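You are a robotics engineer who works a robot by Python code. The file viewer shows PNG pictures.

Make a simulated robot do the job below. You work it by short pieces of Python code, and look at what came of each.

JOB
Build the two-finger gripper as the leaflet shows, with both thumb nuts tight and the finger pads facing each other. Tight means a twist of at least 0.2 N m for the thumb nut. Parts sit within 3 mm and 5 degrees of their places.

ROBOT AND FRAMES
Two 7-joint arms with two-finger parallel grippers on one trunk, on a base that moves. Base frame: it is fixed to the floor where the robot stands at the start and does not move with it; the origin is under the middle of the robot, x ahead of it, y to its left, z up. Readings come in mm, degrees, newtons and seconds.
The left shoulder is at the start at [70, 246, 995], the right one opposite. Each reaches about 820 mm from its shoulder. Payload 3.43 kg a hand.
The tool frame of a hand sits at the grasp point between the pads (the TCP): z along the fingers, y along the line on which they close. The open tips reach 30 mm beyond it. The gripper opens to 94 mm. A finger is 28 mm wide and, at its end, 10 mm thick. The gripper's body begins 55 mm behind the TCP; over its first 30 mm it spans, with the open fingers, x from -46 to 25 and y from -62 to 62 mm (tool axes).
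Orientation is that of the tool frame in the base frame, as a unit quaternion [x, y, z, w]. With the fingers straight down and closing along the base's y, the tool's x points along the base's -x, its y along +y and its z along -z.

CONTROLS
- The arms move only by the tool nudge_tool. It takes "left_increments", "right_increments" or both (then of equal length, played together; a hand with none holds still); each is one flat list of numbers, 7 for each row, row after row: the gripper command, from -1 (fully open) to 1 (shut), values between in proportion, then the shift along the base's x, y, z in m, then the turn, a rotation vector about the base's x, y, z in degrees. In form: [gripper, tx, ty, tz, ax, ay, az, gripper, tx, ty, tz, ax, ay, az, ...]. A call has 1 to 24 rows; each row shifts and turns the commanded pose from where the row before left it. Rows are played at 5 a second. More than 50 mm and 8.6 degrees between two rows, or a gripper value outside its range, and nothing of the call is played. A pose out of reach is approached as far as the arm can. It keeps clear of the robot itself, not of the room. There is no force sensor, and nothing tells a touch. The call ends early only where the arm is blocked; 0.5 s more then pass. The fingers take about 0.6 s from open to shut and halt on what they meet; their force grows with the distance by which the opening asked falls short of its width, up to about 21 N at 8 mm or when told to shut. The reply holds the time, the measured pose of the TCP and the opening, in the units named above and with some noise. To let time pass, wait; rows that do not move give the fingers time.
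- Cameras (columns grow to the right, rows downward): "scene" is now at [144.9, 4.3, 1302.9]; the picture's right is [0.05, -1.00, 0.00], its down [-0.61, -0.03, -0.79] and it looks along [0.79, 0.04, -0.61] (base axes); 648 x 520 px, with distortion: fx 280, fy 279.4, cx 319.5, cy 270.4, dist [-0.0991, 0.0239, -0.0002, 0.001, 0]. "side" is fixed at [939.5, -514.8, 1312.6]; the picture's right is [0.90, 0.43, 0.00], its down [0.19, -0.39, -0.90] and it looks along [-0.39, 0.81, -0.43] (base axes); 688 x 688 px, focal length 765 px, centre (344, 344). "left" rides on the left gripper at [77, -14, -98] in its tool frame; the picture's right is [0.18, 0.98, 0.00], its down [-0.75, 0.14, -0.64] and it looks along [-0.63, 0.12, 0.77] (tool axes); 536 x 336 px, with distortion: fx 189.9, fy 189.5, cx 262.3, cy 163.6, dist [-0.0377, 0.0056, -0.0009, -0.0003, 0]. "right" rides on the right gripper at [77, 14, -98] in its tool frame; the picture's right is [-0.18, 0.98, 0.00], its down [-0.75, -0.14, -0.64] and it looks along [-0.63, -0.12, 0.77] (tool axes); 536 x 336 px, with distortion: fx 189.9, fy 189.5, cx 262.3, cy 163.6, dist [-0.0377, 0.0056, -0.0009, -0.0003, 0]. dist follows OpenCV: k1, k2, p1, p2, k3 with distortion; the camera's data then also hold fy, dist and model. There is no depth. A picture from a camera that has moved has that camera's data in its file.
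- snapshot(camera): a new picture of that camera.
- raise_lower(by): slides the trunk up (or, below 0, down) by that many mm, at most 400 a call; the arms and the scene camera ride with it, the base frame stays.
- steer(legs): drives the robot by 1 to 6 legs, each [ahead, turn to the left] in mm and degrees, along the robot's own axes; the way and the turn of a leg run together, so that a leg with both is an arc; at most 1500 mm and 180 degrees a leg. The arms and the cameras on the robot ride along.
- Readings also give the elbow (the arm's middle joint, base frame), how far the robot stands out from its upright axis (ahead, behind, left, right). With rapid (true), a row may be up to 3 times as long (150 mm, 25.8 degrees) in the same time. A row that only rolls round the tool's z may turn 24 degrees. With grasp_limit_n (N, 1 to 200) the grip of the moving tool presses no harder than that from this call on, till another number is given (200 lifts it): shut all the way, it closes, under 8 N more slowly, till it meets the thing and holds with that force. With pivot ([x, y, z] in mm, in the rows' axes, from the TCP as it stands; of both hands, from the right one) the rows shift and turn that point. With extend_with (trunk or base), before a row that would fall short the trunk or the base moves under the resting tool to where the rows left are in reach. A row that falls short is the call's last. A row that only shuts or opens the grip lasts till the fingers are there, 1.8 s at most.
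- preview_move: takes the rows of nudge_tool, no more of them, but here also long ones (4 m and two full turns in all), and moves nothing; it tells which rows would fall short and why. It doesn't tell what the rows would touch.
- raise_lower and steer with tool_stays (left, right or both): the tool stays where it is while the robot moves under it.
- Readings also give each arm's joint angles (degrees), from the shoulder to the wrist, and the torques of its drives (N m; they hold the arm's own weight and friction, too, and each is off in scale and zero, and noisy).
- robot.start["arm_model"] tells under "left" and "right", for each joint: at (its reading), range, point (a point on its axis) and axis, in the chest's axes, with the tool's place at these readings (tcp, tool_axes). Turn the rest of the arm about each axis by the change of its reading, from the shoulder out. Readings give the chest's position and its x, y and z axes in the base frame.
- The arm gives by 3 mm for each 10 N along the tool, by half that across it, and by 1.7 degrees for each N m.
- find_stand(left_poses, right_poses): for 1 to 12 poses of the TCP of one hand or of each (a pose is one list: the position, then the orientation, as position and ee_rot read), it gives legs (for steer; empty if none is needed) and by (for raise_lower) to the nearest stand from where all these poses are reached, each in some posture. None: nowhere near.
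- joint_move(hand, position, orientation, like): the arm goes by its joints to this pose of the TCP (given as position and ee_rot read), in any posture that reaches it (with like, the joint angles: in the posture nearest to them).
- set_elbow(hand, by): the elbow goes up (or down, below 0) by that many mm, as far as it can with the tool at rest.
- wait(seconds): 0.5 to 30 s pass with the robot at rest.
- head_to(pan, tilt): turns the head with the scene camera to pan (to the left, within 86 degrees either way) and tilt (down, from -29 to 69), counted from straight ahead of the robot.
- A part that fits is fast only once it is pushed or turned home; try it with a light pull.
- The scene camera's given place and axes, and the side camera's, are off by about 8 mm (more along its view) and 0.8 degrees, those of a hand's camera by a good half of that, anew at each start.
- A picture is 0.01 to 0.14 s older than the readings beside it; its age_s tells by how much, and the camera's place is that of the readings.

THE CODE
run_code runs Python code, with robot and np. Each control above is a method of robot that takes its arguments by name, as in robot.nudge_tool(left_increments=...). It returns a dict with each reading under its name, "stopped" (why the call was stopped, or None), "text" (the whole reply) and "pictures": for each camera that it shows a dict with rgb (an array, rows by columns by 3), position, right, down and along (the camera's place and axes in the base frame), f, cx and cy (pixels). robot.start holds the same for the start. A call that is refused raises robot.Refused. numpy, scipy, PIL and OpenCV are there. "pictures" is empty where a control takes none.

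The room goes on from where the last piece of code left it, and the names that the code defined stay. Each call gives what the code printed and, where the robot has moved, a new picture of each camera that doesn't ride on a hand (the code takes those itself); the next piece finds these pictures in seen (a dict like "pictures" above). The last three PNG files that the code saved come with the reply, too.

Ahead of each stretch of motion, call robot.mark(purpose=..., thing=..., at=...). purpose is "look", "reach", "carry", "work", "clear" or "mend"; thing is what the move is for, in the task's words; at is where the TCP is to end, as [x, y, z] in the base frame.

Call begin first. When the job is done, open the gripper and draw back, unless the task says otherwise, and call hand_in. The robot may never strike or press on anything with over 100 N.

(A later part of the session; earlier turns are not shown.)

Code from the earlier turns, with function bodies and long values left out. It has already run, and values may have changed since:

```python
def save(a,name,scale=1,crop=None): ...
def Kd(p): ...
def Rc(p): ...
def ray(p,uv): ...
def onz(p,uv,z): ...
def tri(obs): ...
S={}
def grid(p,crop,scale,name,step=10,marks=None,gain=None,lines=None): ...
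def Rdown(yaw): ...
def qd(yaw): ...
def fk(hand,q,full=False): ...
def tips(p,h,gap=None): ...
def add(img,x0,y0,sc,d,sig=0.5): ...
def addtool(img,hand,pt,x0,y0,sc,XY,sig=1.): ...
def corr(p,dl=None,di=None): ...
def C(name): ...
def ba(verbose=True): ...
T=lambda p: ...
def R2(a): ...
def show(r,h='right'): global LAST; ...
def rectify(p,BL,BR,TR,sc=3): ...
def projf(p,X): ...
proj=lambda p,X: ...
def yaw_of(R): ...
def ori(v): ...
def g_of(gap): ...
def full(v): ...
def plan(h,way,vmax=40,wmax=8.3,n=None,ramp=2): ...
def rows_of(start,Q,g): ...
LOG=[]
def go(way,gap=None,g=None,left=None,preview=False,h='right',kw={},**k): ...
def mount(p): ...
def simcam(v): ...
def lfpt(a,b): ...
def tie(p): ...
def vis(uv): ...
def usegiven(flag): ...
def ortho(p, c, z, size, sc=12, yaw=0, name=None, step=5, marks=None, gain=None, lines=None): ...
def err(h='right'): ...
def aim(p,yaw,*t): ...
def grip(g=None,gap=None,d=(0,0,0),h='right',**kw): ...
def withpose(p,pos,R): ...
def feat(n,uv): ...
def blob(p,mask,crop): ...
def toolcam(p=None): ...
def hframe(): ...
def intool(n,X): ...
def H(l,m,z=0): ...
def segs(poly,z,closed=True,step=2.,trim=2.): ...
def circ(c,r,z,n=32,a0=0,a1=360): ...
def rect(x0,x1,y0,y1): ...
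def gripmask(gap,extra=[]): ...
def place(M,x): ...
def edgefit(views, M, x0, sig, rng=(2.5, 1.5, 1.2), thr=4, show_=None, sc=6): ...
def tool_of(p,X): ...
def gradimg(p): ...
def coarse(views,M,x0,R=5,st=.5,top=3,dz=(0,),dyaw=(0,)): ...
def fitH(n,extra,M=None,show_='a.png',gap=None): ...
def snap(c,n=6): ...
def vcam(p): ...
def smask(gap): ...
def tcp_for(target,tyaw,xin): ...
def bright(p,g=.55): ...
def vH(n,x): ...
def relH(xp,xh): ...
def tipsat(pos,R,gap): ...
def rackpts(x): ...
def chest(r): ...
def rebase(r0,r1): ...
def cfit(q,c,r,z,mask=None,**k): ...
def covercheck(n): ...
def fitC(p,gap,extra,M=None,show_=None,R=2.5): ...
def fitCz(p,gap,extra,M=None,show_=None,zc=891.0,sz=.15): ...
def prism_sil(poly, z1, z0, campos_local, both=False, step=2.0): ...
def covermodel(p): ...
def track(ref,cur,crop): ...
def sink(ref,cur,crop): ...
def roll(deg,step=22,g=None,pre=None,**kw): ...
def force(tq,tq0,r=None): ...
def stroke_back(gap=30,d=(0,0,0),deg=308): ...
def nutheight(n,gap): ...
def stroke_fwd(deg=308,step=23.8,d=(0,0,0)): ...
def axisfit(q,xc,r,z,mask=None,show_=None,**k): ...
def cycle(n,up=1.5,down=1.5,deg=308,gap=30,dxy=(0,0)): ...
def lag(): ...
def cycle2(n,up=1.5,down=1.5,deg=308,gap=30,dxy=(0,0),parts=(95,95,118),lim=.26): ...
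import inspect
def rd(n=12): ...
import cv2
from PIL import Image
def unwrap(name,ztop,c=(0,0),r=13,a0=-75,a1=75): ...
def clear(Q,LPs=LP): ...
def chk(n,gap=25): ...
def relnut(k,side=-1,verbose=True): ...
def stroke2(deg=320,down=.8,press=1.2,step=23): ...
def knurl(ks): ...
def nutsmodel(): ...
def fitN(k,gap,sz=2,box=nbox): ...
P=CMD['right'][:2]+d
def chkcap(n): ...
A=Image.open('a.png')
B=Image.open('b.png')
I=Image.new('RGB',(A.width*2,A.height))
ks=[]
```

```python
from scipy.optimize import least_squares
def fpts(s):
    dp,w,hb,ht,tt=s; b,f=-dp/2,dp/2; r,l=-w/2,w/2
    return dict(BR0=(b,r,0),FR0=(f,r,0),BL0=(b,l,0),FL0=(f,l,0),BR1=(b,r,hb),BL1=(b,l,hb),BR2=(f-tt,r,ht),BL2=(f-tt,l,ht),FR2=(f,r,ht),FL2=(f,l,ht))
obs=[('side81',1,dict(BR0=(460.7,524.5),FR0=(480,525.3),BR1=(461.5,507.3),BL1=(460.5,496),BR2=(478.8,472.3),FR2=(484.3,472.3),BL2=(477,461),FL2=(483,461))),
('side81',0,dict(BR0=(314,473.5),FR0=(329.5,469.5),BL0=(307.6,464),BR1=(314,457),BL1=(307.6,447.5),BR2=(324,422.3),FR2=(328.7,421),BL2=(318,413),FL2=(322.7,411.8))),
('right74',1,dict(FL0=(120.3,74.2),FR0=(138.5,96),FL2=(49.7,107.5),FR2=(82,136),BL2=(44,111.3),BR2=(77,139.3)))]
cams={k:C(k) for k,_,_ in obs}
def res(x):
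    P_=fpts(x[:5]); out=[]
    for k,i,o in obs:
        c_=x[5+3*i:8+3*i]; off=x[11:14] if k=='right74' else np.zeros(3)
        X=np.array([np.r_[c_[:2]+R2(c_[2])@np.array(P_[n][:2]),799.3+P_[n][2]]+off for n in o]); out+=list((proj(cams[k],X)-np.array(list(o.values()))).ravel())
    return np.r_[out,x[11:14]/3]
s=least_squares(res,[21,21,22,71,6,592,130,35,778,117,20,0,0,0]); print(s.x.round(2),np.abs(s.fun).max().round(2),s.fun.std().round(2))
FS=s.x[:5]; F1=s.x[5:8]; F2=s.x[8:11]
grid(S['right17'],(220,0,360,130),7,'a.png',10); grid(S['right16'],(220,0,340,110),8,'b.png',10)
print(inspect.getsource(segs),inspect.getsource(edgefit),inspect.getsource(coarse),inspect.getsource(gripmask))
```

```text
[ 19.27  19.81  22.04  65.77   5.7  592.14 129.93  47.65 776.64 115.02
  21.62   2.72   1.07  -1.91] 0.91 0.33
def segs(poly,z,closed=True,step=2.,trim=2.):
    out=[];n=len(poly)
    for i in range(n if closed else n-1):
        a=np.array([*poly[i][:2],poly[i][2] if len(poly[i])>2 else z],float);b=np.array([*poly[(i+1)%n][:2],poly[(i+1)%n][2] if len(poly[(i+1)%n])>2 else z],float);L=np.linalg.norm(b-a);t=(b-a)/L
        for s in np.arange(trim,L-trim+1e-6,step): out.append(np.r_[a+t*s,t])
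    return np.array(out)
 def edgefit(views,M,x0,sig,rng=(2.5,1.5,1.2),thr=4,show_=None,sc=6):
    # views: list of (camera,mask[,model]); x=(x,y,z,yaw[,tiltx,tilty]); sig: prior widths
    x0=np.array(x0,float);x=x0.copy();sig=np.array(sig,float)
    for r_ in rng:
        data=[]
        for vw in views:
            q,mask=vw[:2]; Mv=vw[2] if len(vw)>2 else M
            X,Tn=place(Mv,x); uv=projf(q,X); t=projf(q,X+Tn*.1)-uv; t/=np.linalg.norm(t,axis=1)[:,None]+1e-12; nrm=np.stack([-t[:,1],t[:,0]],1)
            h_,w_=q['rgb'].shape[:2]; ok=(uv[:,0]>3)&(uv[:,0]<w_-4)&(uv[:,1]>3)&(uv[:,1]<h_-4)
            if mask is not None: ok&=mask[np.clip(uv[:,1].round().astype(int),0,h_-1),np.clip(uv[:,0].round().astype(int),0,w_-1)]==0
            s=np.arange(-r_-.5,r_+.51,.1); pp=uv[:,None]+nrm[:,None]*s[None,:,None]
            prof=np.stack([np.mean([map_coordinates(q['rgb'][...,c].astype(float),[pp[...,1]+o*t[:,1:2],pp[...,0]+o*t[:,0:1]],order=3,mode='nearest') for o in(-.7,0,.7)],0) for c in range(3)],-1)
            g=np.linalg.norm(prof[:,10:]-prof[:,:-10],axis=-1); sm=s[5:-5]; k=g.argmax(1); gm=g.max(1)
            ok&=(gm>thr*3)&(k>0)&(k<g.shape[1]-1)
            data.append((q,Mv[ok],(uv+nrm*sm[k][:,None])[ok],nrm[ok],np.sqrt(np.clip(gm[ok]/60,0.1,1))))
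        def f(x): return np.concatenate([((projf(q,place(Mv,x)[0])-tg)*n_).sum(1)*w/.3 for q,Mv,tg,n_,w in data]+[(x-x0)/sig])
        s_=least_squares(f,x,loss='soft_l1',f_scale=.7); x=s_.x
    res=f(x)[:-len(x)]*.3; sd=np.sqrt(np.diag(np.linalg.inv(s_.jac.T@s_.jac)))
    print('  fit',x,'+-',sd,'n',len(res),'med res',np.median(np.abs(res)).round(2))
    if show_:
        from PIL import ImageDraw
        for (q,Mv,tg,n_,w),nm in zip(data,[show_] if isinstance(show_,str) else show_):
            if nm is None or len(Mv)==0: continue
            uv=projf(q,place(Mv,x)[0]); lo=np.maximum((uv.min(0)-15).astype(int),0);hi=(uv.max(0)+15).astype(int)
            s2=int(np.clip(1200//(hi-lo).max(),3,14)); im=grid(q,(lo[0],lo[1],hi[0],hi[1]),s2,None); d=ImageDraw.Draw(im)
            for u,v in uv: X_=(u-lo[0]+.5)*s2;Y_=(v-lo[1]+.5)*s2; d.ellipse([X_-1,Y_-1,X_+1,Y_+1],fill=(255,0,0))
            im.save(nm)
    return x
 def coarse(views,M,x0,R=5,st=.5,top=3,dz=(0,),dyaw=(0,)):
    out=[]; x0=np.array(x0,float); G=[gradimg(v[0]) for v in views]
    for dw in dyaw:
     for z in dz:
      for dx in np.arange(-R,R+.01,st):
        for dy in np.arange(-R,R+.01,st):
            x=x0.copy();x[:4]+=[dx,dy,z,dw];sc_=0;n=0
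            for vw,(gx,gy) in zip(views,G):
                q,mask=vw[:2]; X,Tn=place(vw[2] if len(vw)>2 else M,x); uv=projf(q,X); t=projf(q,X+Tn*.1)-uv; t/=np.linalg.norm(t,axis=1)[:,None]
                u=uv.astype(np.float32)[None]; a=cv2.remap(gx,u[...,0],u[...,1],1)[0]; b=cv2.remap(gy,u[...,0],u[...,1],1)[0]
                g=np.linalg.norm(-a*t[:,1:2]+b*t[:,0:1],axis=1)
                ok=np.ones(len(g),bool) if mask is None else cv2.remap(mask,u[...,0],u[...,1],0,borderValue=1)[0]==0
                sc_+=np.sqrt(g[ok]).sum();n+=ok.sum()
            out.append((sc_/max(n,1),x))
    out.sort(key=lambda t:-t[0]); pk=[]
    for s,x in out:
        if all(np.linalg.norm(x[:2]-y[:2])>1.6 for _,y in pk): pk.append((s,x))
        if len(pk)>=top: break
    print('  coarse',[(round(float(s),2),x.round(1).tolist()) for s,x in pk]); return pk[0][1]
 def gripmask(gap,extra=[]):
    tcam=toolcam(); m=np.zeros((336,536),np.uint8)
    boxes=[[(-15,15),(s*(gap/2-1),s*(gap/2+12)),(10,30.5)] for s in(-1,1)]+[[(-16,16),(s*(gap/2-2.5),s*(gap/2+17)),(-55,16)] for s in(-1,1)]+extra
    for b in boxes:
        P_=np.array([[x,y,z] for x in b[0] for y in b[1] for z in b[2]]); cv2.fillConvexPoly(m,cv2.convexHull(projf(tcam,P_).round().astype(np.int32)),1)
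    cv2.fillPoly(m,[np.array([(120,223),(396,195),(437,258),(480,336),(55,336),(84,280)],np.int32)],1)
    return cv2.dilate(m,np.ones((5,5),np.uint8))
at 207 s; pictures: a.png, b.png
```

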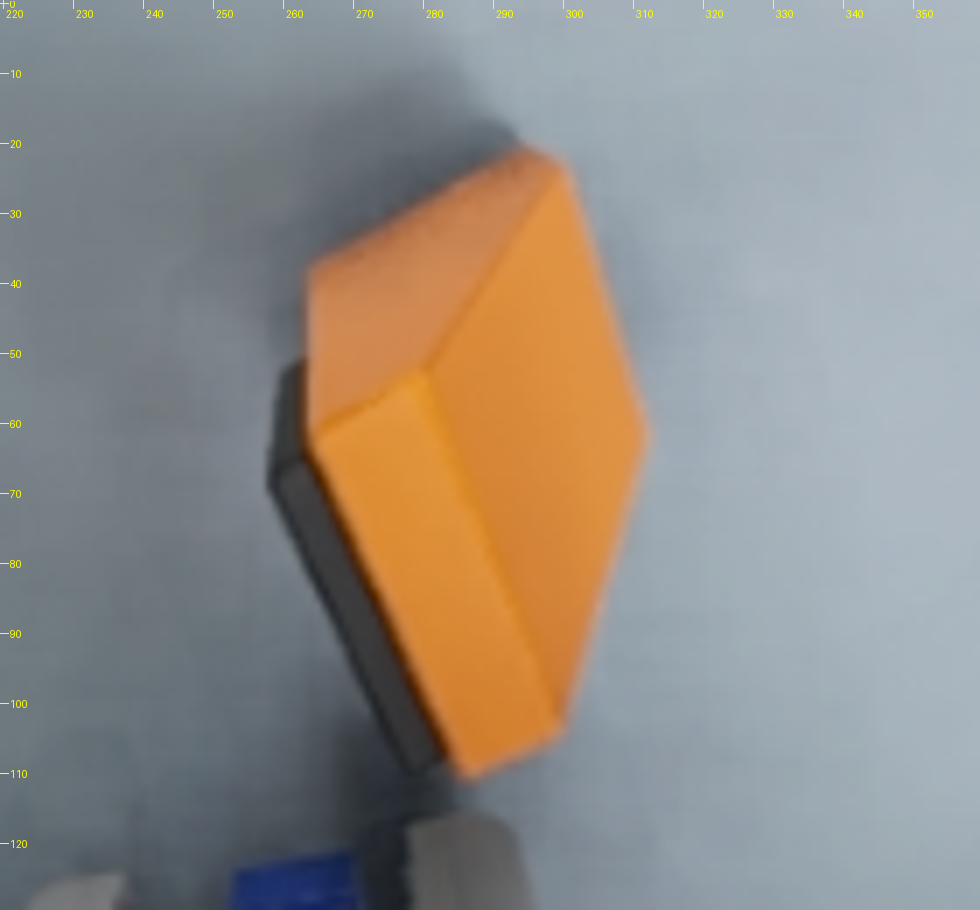

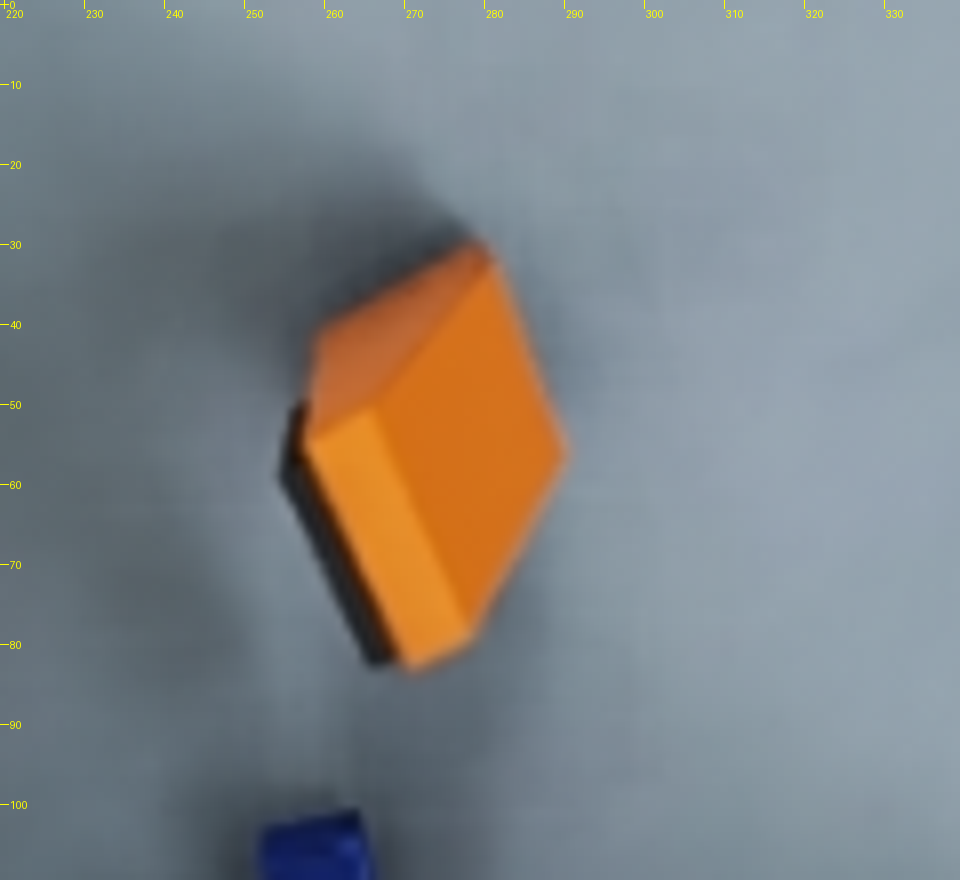

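```python
def fpts(s):
    dp,w,hb,ht,tt,pt,pw,p0,p1=s; b,f=-dp/2,dp/2; r,l=-w/2,w/2
    return dict(BR0=(b,r,0),FR0=(f,r,0),BL0=(b,l,0),FL0=(f,l,0),BR1=(b,r,hb),BL1=(b,l,hb),BR2=(f-tt,r,ht),BL2=(f-tt,l,ht),FR2=(f,r,ht),FL2=(f,l,ht),
      PR1=(f+pt,-pw/2,p1),PL1=(f+pt,pw/2,p1),PR0=(f+pt,-pw/2,p0),PL0=(f+pt,pw/2,p0))
obs=obs[:3]
obs[0][2]['PR0']=(485.3,496.3); obs[1][2]['PR0']=(331.3,442); obs[2][2].update(PL0=(92,89.3),PR0=(113.3,112.3),PL1=(57.5,107),PR1=(84.5,131.5))
obs+=[('right17',1,dict(FR0=(263.7,37.7),BR0=(294.7,20),BR1=(300.3,22.8),BL1=(312.7,61.3),BR2=(280,52.3),FR2=(263.7,62),FL2=(285.7,111.7),BL2=(300.3,104.3),PR1=(257.7,68.5),PL1=(278,110.3),PR0=(259.7,52))),
('right16',1,dict(FR0=(259.5,40.5),BR0=(278.5,29.3),BR1=(281.3,32),BL1=(290.7,56),BR2=(266,50.3),FR2=(257.5,54.7),FL2=(270.7,83.7),BL2=(278.5,79.7)))]
cams={k:C(k) for k,_,_ in obs}; oi={'right74':15,'right17':18,'right16':21}
def res(x):
    P_=fpts(x[:9]); out=[]
    for k,i,o in obs:
        c_=x[9+3*i:12+3*i]; off=x[oi[k]:oi[k]+3] if k in oi else np.zeros(3)
        X=np.array([np.r_[c_[:2]+R2(c_[2])@np.array(P_[n][:2]),799.3+P_[n][2]]+off for n in o]); out+=list((proj(cams[k],X)-np.array(list(o.values()))).ravel()/.4)
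    return np.r_[out,x[15:18]/2.5,x[18:]/1.]
s=least_squares(res,[20,20,22,66,6,2.5,18,35,64,592,130,45,778,117,20]+[0]*9); print(s.x.round(2),np.abs(s.fun).max().round(2),s.fun.std().round(2))
print(np.sqrt(np.diag(np.linalg.inv(s.jac.T@s.jac))).round(2))
FS=s.x[:9]; F1=s.x[9:12]; F2=s.x[12:15]
I=grid(S['scene81'],(530,355,590,400),12,None,5); 
from PIL import ImageDraw
d=ImageDraw.Draw(I); cs=C('scene81')
for n_,v in fpts(FS).items():
    u=proj(cs,[np.r_[F1[:2]+R2(F1[2])@np.array(v[:2]),799.3+v[2]]])[0]; X_=(u[0]-530+.5)*12;Y_=(u[1]-355+.5)*12; d.ellipse([X_-2,Y_-2,X_+2,Y_+2],fill=(0,255,0))
I.save('a.png')
print([k for k in S if k.startswith('scene')])
```

```text
[ 19.53  19.54  22.1   65.89   5.9    2.71  17.16  36.48  64.67 592.25
 129.81  47.63 776.7  114.88  21.9    2.54   1.1   -2.04  -0.8    0.65
   1.07   1.1    0.77   0.56] 2.57 0.89
[0.13 0.12 0.31 0.22 0.1  0.11 0.15 0.28 0.28 0.2  0.31 0.81 0.15 0.29
 0.19 0.61 0.35 0.61 0.16 0.3  0.48 0.17 0.31 0.78]
['scene0', 'scene1', 'scene2', 'scene3', 'scene4', 'scene16', 'scene61', 'scene81']
at 207 s; pictures: a.png
```

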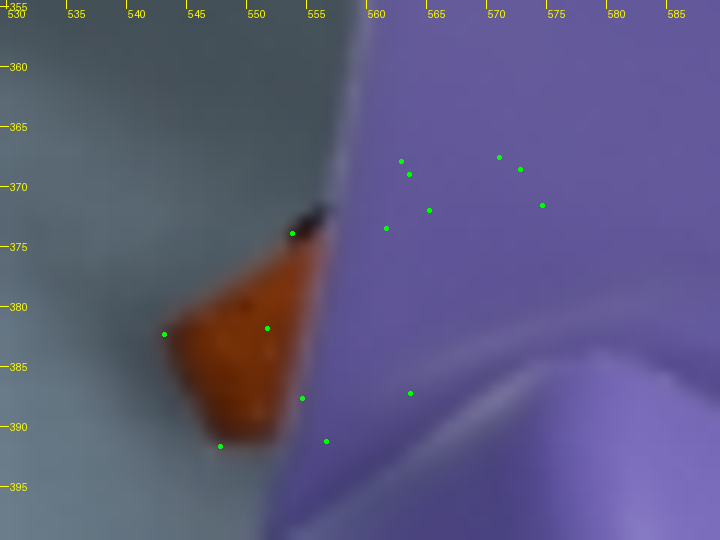

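```python
def fmodel(cl,s=FS,zmin=-1):
    # edges of the orange finger that are seen from the point cl (finger frame)
    dp,w,hb,ht,tt,pt,pw,p0,p1=s; b,f=-dp/2,dp/2
    def solid(prof,w):
        n=len(prof); V={(i,sg):np.array([prof[i][0],sg*w/2,prof[i][1]]) for i in range(n) for sg in(-1,1)}; cen=np.mean(list(V.values()),0)
        faces=[[(i,sg) for i in range(n)] for sg in(-1,1)]+[[(i,-1),((i+1)%n,-1),((i+1)%n,1),(i,1)] for i in range(n)]
        E={}
        for F in faces:
            P_=[V[k] for k in F]; nr=np.cross(P_[1]-P_[0],P_[2]-P_[1]); nr/=np.linalg.norm(nr); nr*=np.sign(nr@(P_[0]-cen)); v=cl-P_[0]
            if nr@v/np.linalg.norm(v)>.02:
                for a,c in zip(F,F[1:]+F[:1]): E[tuple(sorted([a,c]))]=1
        return [segs([V[a],V[c]],0,closed=False,step=1.5,trim=1.2) for a,c in E if np.linalg.norm(V[a]-V[c])>3]
    A=solid([(b,0),(f,0),(f,ht),(f-tt,ht),(b,hb)],w); B=solid([(f,p0),(f+pt,p0),(f+pt,p1),(f,p1)],pw)
    M=np.vstack([a for a in A+B if len(a)])
    # drop what the other solid hides
    def inside(X,m=.35):
        x,y,z=X.T; a=(abs(y)<w/2-m)&(x<f-m)&(z>m)&(z<ht-m)&(x>b+m+np.maximum(0,z-hb)*(dp-tt)/(ht-hb)); c=(abs(y)<pw/2-m)&(x>f-1)&(x<f+pt-m)&(z>p0+m)&(z<p1-m); return a|c
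    ok=np.ones(len(M),bool)
    for t in np.linspace(.004,.6,150): ok&=~inside(M[:,:3]+(cl-M[:,:3])*t)
    return M[ok&(M[:,2]>zmin)]
way=[(P[0],P[1],957,-81.3),(462,462,980,-88),(525,335,982,-106),(595,170,975,-127),(690,92,950,-146),(F2[0]+.2,F2[1]+.6,907,F2[2]-180)]
Q=plan('right',way,vmax=44); clear(Q); r=go(way,preview=True,vmax=44)
if 'every row' in r['text']:
    robot.mark(purpose='clear', thing='cap', at=[P[0],P[1],957]); grip(gap=31)
    robot.mark(purpose='reach', thing='finger 2', at=[F2[0],F2[1],845.3])
    go(way,vmax=44); S['right82']=p=snap('right',8); S['side82']=snap('side',8)
    grid(p,(190,70,330,210),7,'a.png'); grid(S['side82'],(295,230,385,320),10,'b.png',10)
```

```text
min clearance cam,fingers,body,wrist [39. 73. 45. 57.] at rows [10  9 15 15]
16 rows: every row is in reach
t 207.7 stop None | p [443.6, 500.2, 941.3] yaw,tilt [-81.24   0.4   -0.11] gap 31.0 
 q [86.1, 56.9, 106.3, 114.7, 47.8, 128.5, -25.1] tq [12.6, -0.42, 9.16, -0.01, 0.03, 0.16, -0.01] elbow [579.2, 202.5, 1056.0] chest [45.3, 204.2, 1059.1] base [42.4, 202.6, 61.6]
 cmd [444.35 499.37 941.5  -81.3    0.     0.  ] meas-cmd [-0.75  0.83 -0.2 ]
t 211.7 stop None | p [773.4, 113.6, 908.5] yaw,tilt [-158.1     0.07    0.34] gap 31.0 
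 q [95.2, 115.1, 92.3, 90.6, 47.5, 119.6, -25.3] tq [0.15, -2.95, 10.52, 0.85, 0.07, 0.19, 0.04] elbow [494.1, -67.3, 1060.3] chest [44.6, 203.5, 1065.7] base [42.4, 202.6, 61.6]
 cmd [ 776.9   115.48  907.   -158.1     0.      0.  ] meas-cmd [-3.5  -1.88  1.5 ]
at 212 s; pictures: scene, side, a.png, b.png
```

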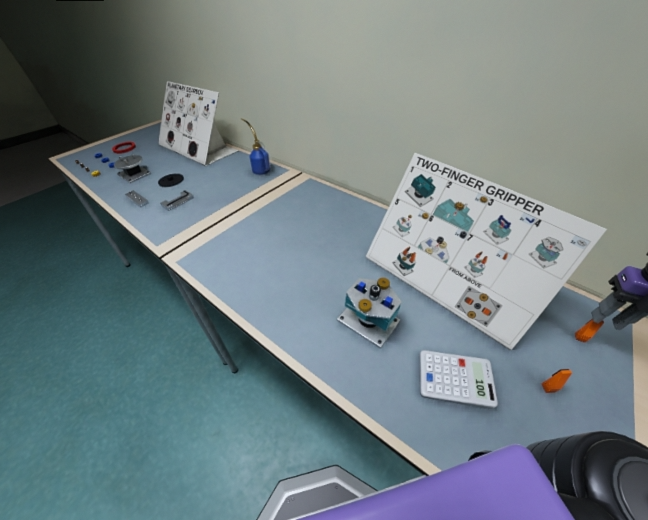

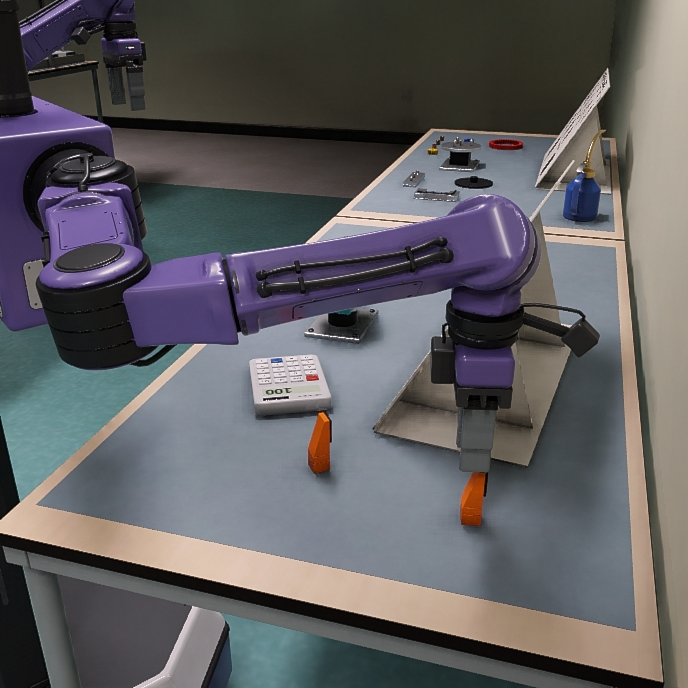

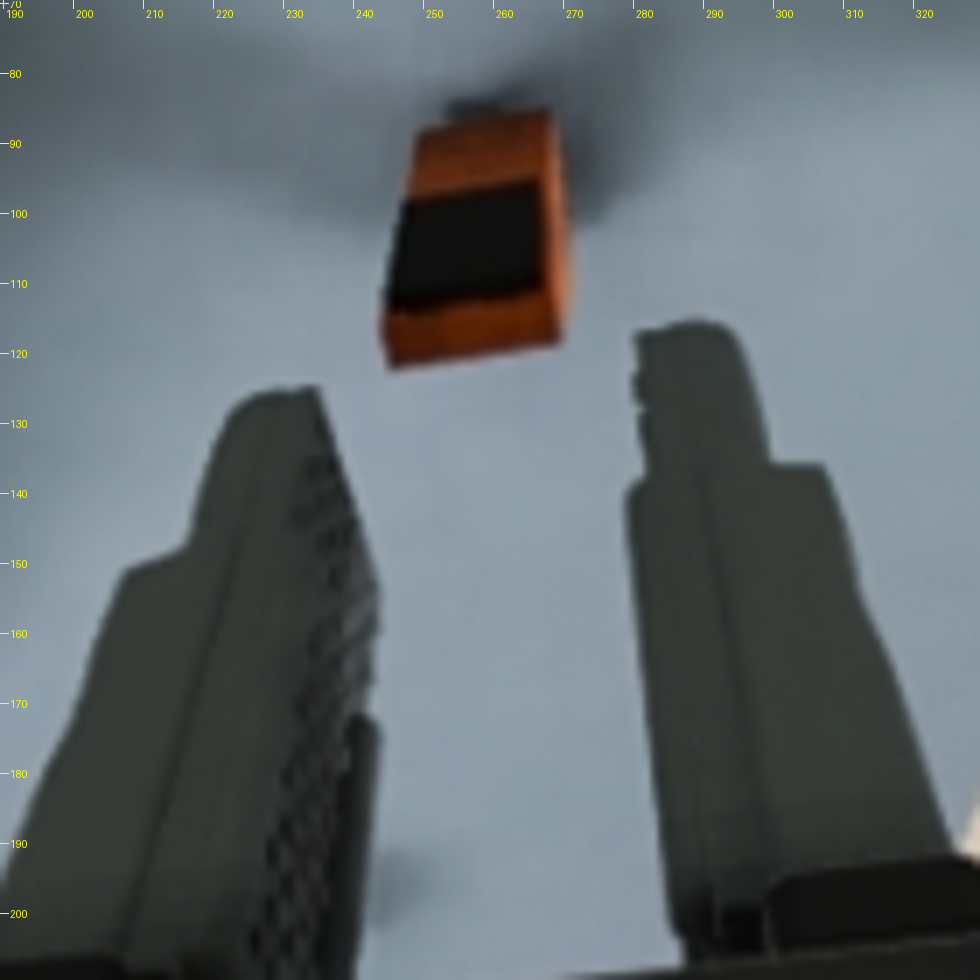

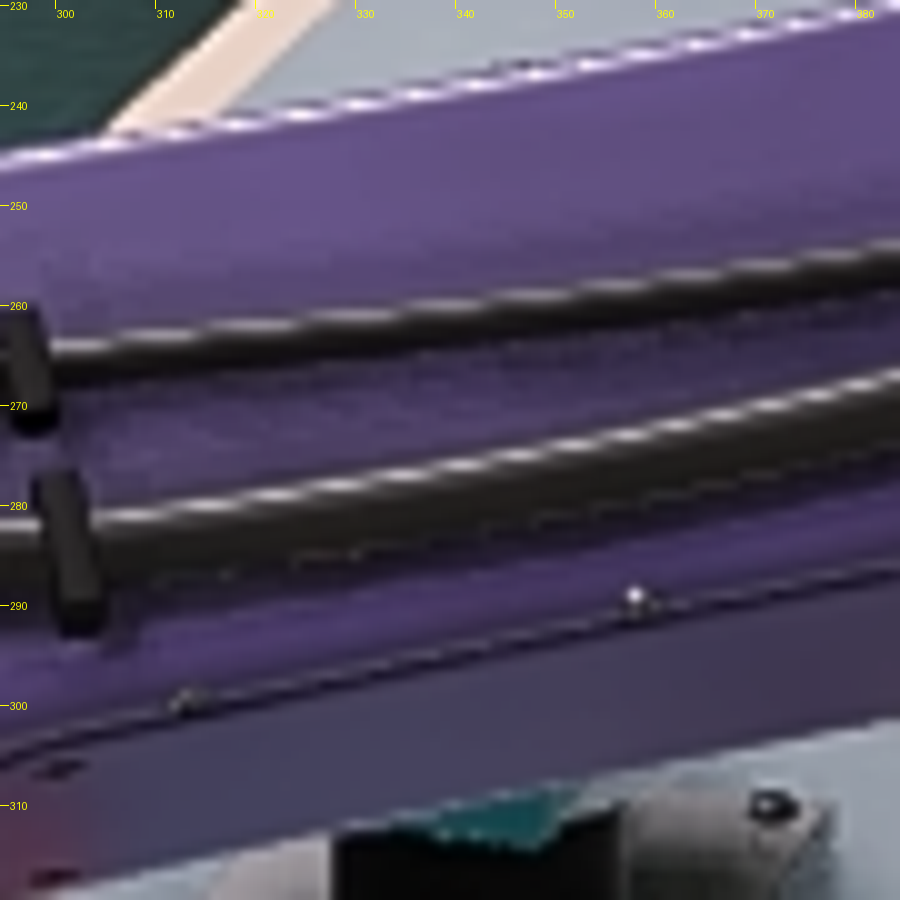

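```python
def fitF(k,x0,gap,sig=(2,2,1,2),R=4,show_=None,zmin=-1,dz=(0,),mask=True):
    q=vcam(S[k]); x0=np.array(x0,float); o=q['position']; cl=np.r_[R2(-x0[3])@(o[:2]-x0[:2]),o[2]-x0[2]]
    M=fmodel(cl,zmin=zmin); v=[(q,gripmask(gap,[]) if mask is True else mask)]
    x=coarse(v,M,x0[:4],R=R,top=2,dz=dz); x=np.r_[x,x0[4:]]
    return edgefit(v,M,x,sig,rng=(1.5,1.2,1),show_=show_)
p=S['right82']; zr=799.3-p['read_p'][2]
x=fitF('right82',[-2,0,zr,180],31,show_='a.png')
print('expected z',zr,'finger in base by reading',p['read_p'][:2]+R2(yaw_of(p['read_R']))@x[:2],x[3]+yaw_of(p['read_R']),'model',F2)
```

```text
coarse [(6.23, [-3.5, -1.5, -109.2, 180.0]), (5.48, [-2.0, -2.5, -109.2, 180.0])]
  fit [  -3.3    -1.66 -110.17  180.33] +- [0.17 0.07 0.42 0.34] n 202 med res 0.17
expected z -109.20000000000005 finger in base by reading [775.85 116.37] 22.23163407780575 model [776.7  114.88  21.9 ]
at 212 s; pictures: a.png
```

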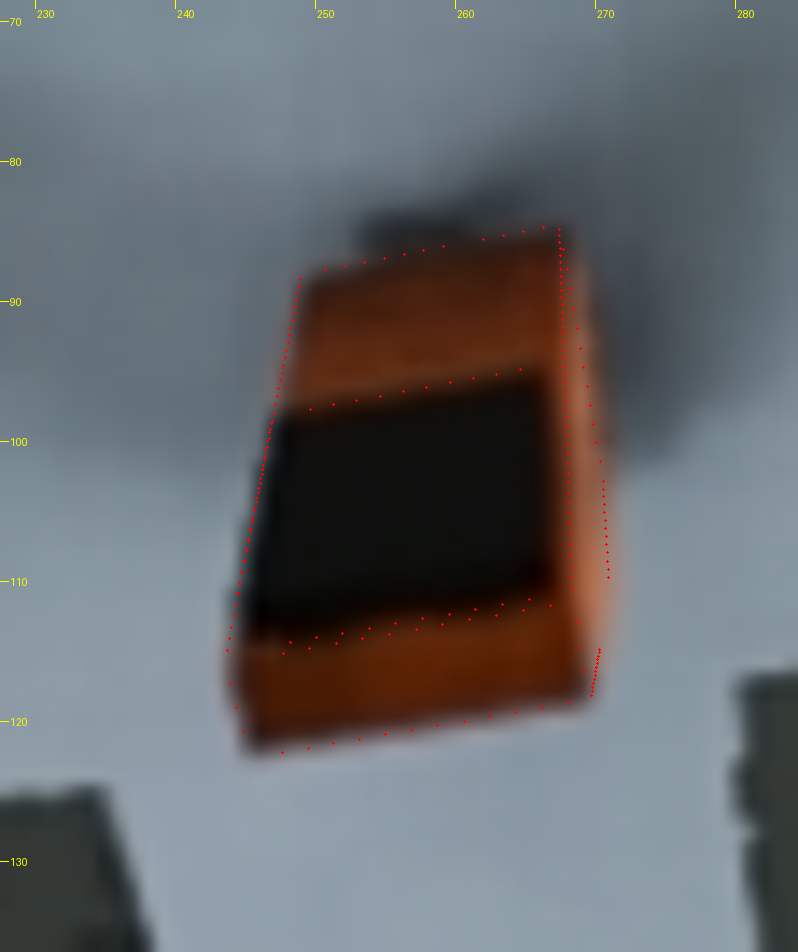

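```python
go([(776.6,115.8,880,-157.9),(776.6,115.8,845.5,-157.9)],vmax=20)
S['right83']=p=snap('right',8); S['side83']=snap('side',6); zr=799.3-p['right_p'][2]
x=fitF('right83',[0,0,zr,180],31,show_='a.png'); print(zr)
grid(p,(190,70,330,210),7,'b.png'); grid(S['side83'],(440,430,520,540),9,'c.png',10)
```

```text
t 213.1 stop None | p [774.3, 116.3, 844.9] yaw,tilt [-157.63    0.18    0.32] gap 31.0 
 q [101.4, 115.5, 79.7, 90.5, 50.0, 109.7, -20.5] tq [1.35, -4.12, 10.15, 1.34, 0.03, -0.01, 0.11] elbow [489.9, -66.0, 1036.9] chest [44.5, 204.0, 1062.4] base [42.4, 202.6, 61.6]
 cmd [ 776.6  115.8  845.5 -157.9    0.     0. ] meas-cmd [-2.3  0.5 -0.6]
  coarse [(4.49, [-2.5, 1.0, -45.8, 180.0]), (3.91, [3.5, 2.0, -45.8, 180.0])]
  fit [ -2.06   0.73 -46.34 177.72] +- [0.23 0.06 0.3  0.38] n 126 med res 0.15
-45.840000000000146
at 213 s; pictures: scene, side, a.png, b.png, c.png
```

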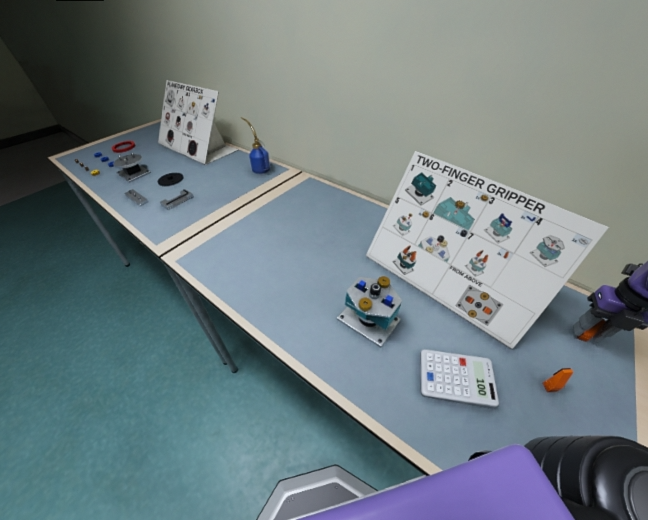

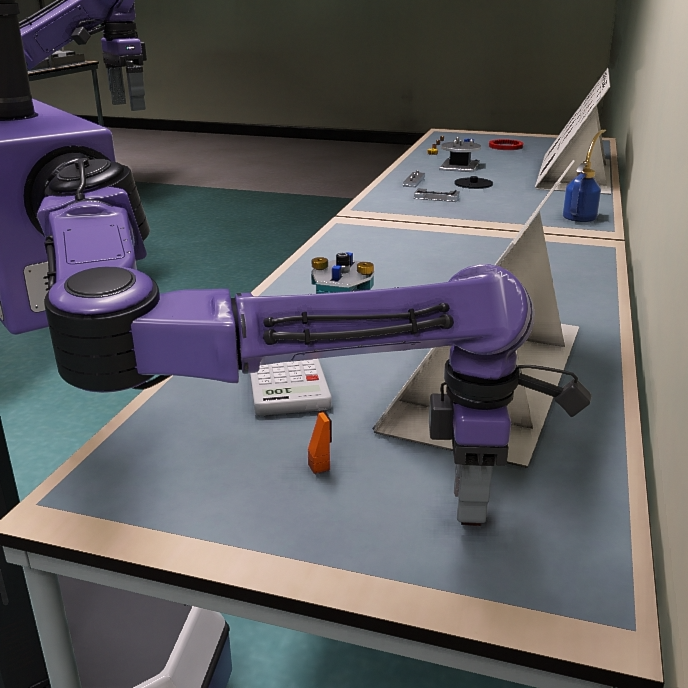

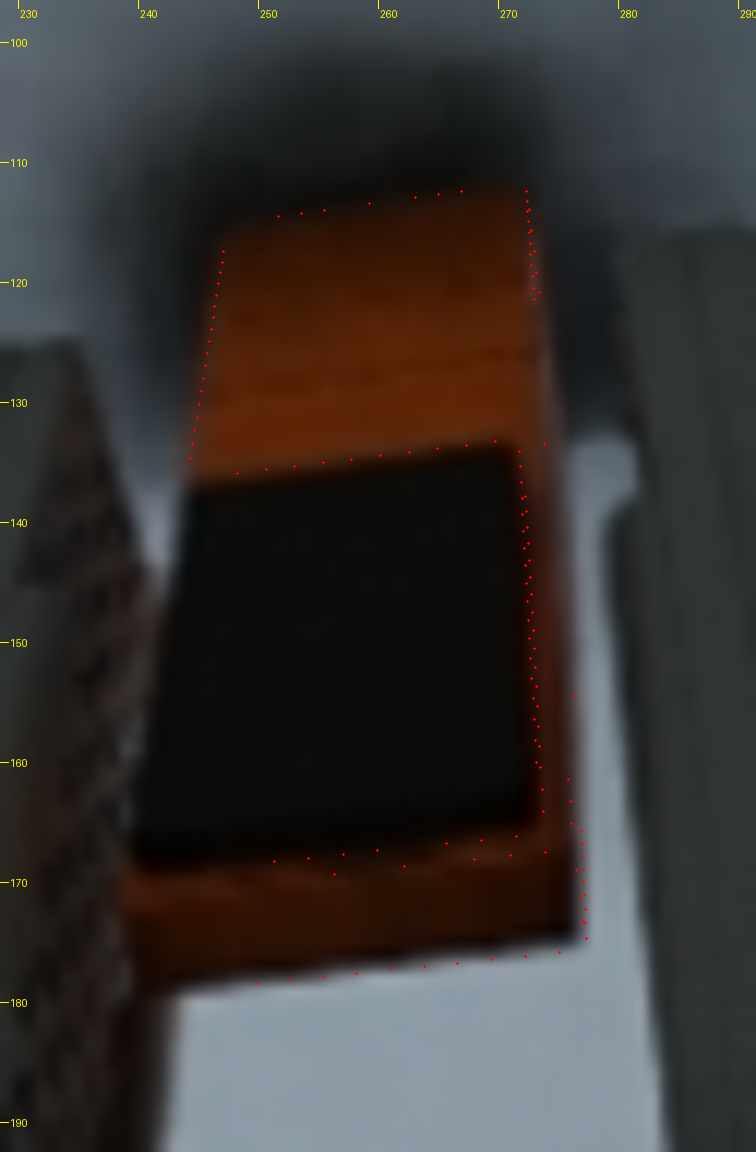

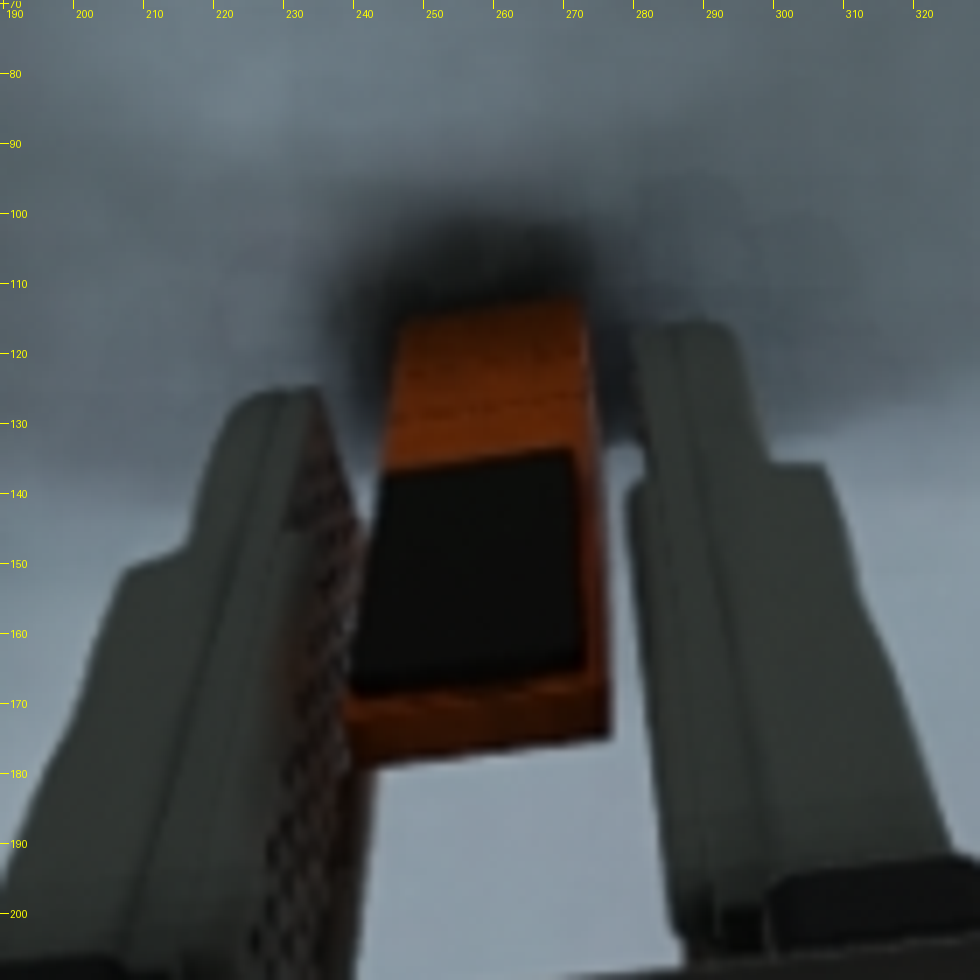

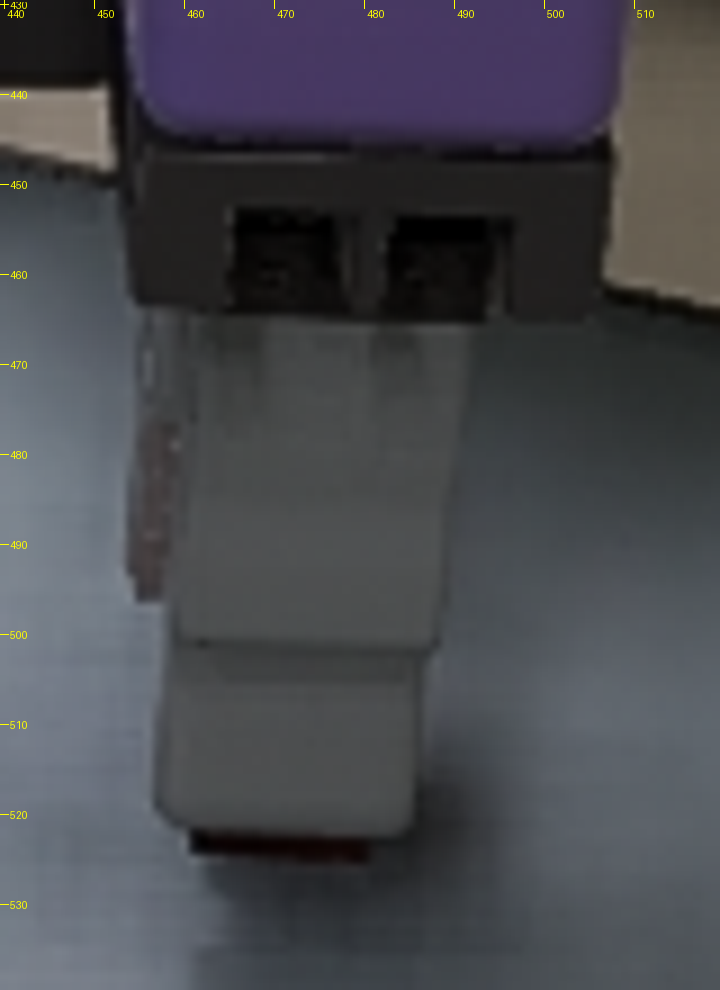

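```python
d=R2(-157.9)@np.array([-2.3,.7])
grip(g=1,d=(d[0],d[1],0))
S['right84']=p=snap('right',16); S['side84']=snap('side',6); zr=799.3-p['right_p'][2]
def brighten(k,g=.55):
    p=dict(S[k]); p['rgb']=(255*(p['rgb']/255.)**g).astype(np.uint8); S[k+'b']=p; return k+'b'
xf=fitF(brighten('right84'),[0,0,zr,180],19,show_='a.png',sig=(2,2,.5,2)); print(zr)
grid(S['right84b'],(190,70,330,210),7,'b.png'); grid(S['side84'],(440,430,520,540),9,'c.png',10)
```

```text
t 213.7 stop None | p [777.3, 117.6, 845.4] yaw,tilt [-157.63    0.18    0.32] gap 21.4 
 q [101.6, 114.8, 79.5, 89.7, 50.2, 109.6, -20.6] tq [1.13, -4.75, 9.88, 1.05, 0.01, 0.0, 0.11] elbow [491.1, -60.2, 1036.7] chest [44.5, 204.1, 1062.3] base [42.4, 202.6, 61.6]
 cmd [ 778.99  116.02  845.5  -157.9     0.      0.  ] meas-cmd [-1.69  1.58 -0.1 ]
  coarse [(4.83, [0.5, 1.0, -45.9, 180.0]), (4.82, [0.5, -2.0, -45.9, 180.0])]
  fit [  0.7    0.99 -46.15 176.8 ] +- [0.3  2.   0.4  1.87] n 22 med res 0.12
-45.94000000000017
at 214 s; pictures: scene, side, a.png, b.png, c.png
```

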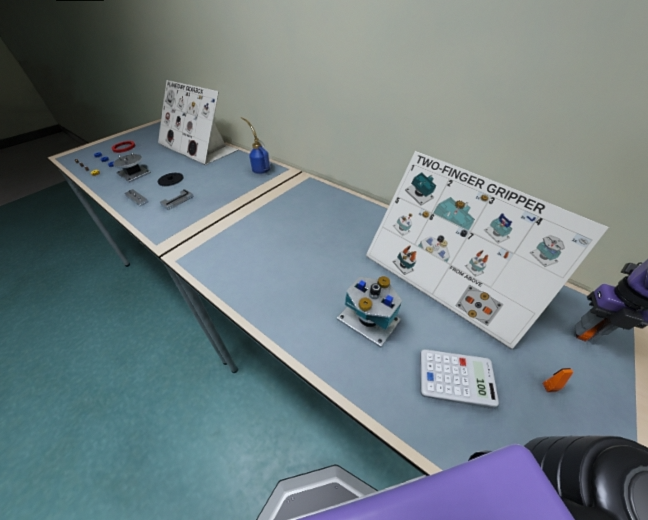

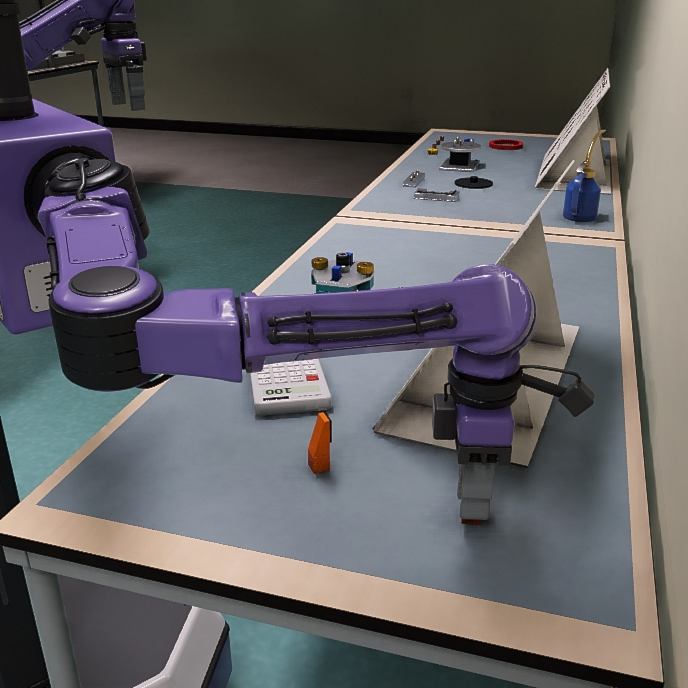

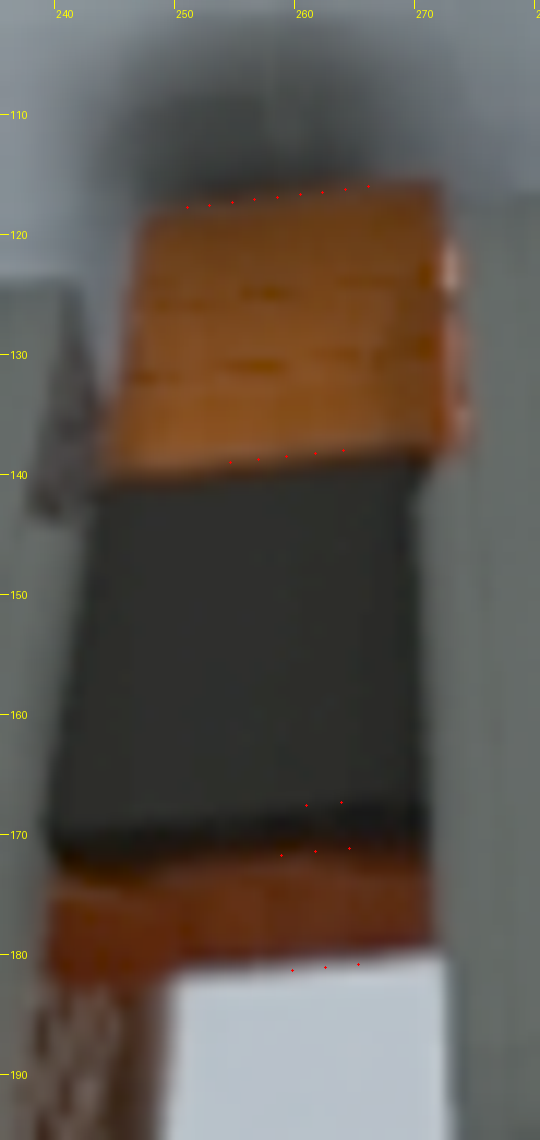

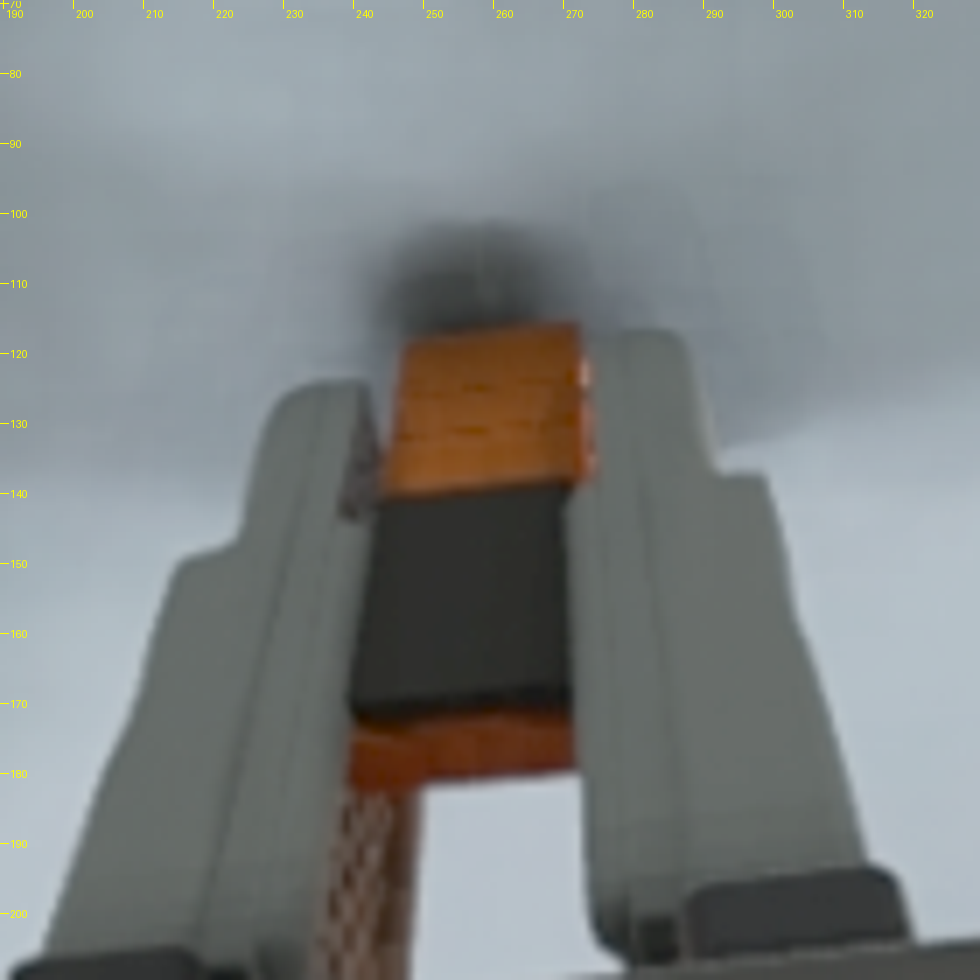

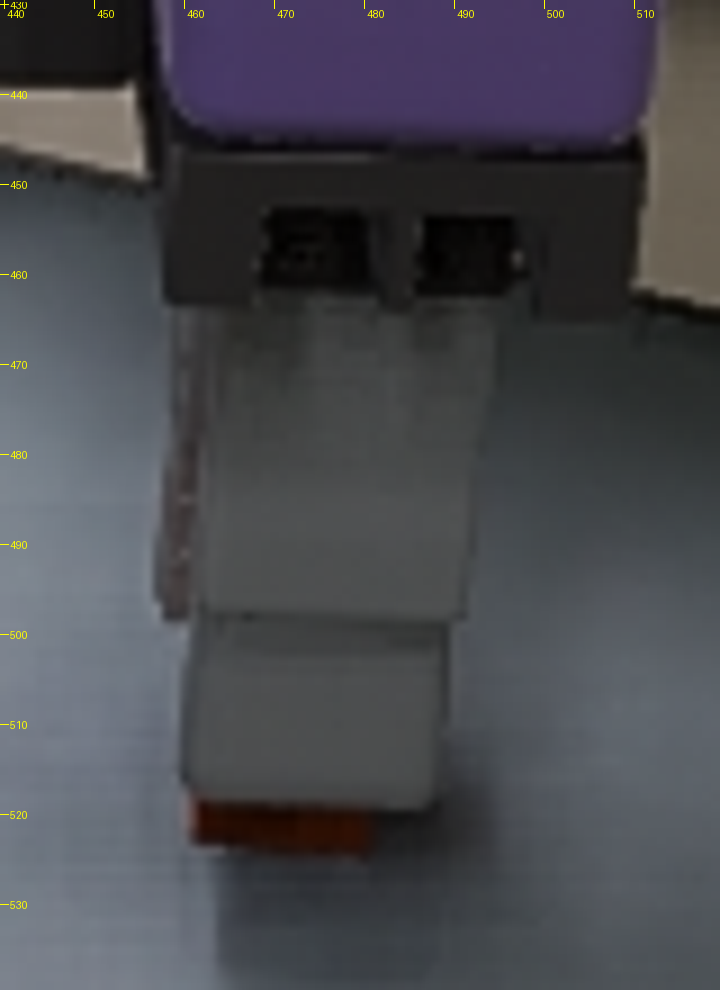

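```python
r=robot.wait(seconds=.5); show(r)
S['right85']=p=snap('right',24); k=brighten('right85'); q=vcam(S[k])
def fmask(gap):
    m=np.ones((336,536),np.uint8); cv2.fillPoly(m,[np.array([(238,100),(280,100),(277,118),(273,120),(273,137),(268,139),(269,190),(252,190),(251,184),(241,184),(243,160),(246,140),(243,137),(243,121),(238,120)],np.int32)],0); return m
FM=fmask(21)
for sg in [(2,2,.5,3),(2,2,.5,.01)]:
    xf=fitF(k,[.5,0,-46,180],19,show_='a.png',sig=sg,R=1,mask=FM)
# front face, rectified: plane x=-9.3
def front(q,x,name,ys=(-16,16),zs=(-52,24),sc=14):
    Y,Z=np.meshgrid(np.arange(ys[1],ys[0],-1/sc),np.arange(zs[1],zs[0],-1/sc)); uv=projf(q,np.stack([np.full(Y.shape,x),Y,Z],-1).reshape(-1,3)).reshape(Y.shape+(2,)).astype(np.float32)
    I=Image.fromarray(cv2.remap(q['rgb'],uv[...,0],uv[...,1],cv2.INTER_CUBIC)); d=ImageDraw.Draw(I)
    for y in (-10,0,10):
        for z in range(zs[0],zs[1],2): d.point([((ys[1]-y)*sc,(zs[1]-z)*sc),((ys[1]-y)*sc,(zs[1]-z)*sc+1)],fill=(0,255,0))
    for z in range(zs[0]+2,zs[1],10): d.line([(0,(zs[1]-z)*sc),(12,(zs[1]-z)*sc)],fill=(0,255,0)); d.text((14,(zs[1]-z)*sc-5),str(z),fill=(0,255,0))
    return I
A=front(vcam(S[brighten('right83')]),-2.06-9.77,None); B=front(q,xf[0]-9.77,None); I=Image.new('RGB',(A.width*2,A.height)); I.paste(A,(0,0)); I.paste(B,(A.width,0)); I.save('b.png')
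print([(round(c[2]),r['right_finger_gap']) for c,r in LOG[:45]])
```

```text
t 214.2 stop None | p [777.3, 117.6, 845.4] yaw,tilt [-157.63    0.18    0.32] gap 21.4 
 q [101.6, 114.9, 79.5, 89.7, 50.2, 109.5, -20.6] tq [1.14, -3.9, 9.92, 1.22, 0.01, 0.12, 0.01] elbow [491.1, -60.2, 1036.7] chest [44.5, 204.0, 1062.3] base [42.4, 202.6, 61.6]
  coarse [(4.8, [0.5, 0.5, -46.0, 180.0]), (3.71, [1.5, -1.0, -46.0, 180.0])]
  fit [  0.88  -0.54 -46.48 175.48] +- [0.21 0.12 0.28 0.7 ] n 104 med res 0.21
  coarse [(4.8, [0.5, 0.5, -46.0, 180.0]), (3.71, [1.5, -1.0, -46.0, 180.0])]
  fit [  0.68   0.18 -46.22 180.  ] +- [0.21 0.08 0.27 0.01] n 97 med res 0.23
[(1035, 46.0), (868, 46.0), (833, 40.4), (832, 25.6), (955, 25.6), (922, 25.6), (908, 25.6), (908, 32.9), (958, 32.9), (844, 29.5), (844, 10.7), (935, 10.6), (920, 10.6), (920, 21.7), (966, 21.7), (908, 27.9), (844, 27.9), (845, 11.0), (935, 11.0), (920, 11.0), (920, 24.2), (982, 24.2), (866, 35.9), (836, 35.9), (835, 21.2), (969, 21.2), (949, 21.2), (942, 21.2), (936, 21.2), (921, 21.2), (921, 29.4), (973, 30.1), (862, 42.0), (837, 36.2), (837, 24.6), (972, 24.6), (944, 24.6), (939, 24.6), (935, 24.6), (933, 24.6), (933, 24.6), (933, 24.7), (934, 29.7), (934, 24.9), (935, 29.9)]
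at 214 s; pictures: scene, side, a.png, b.png
```

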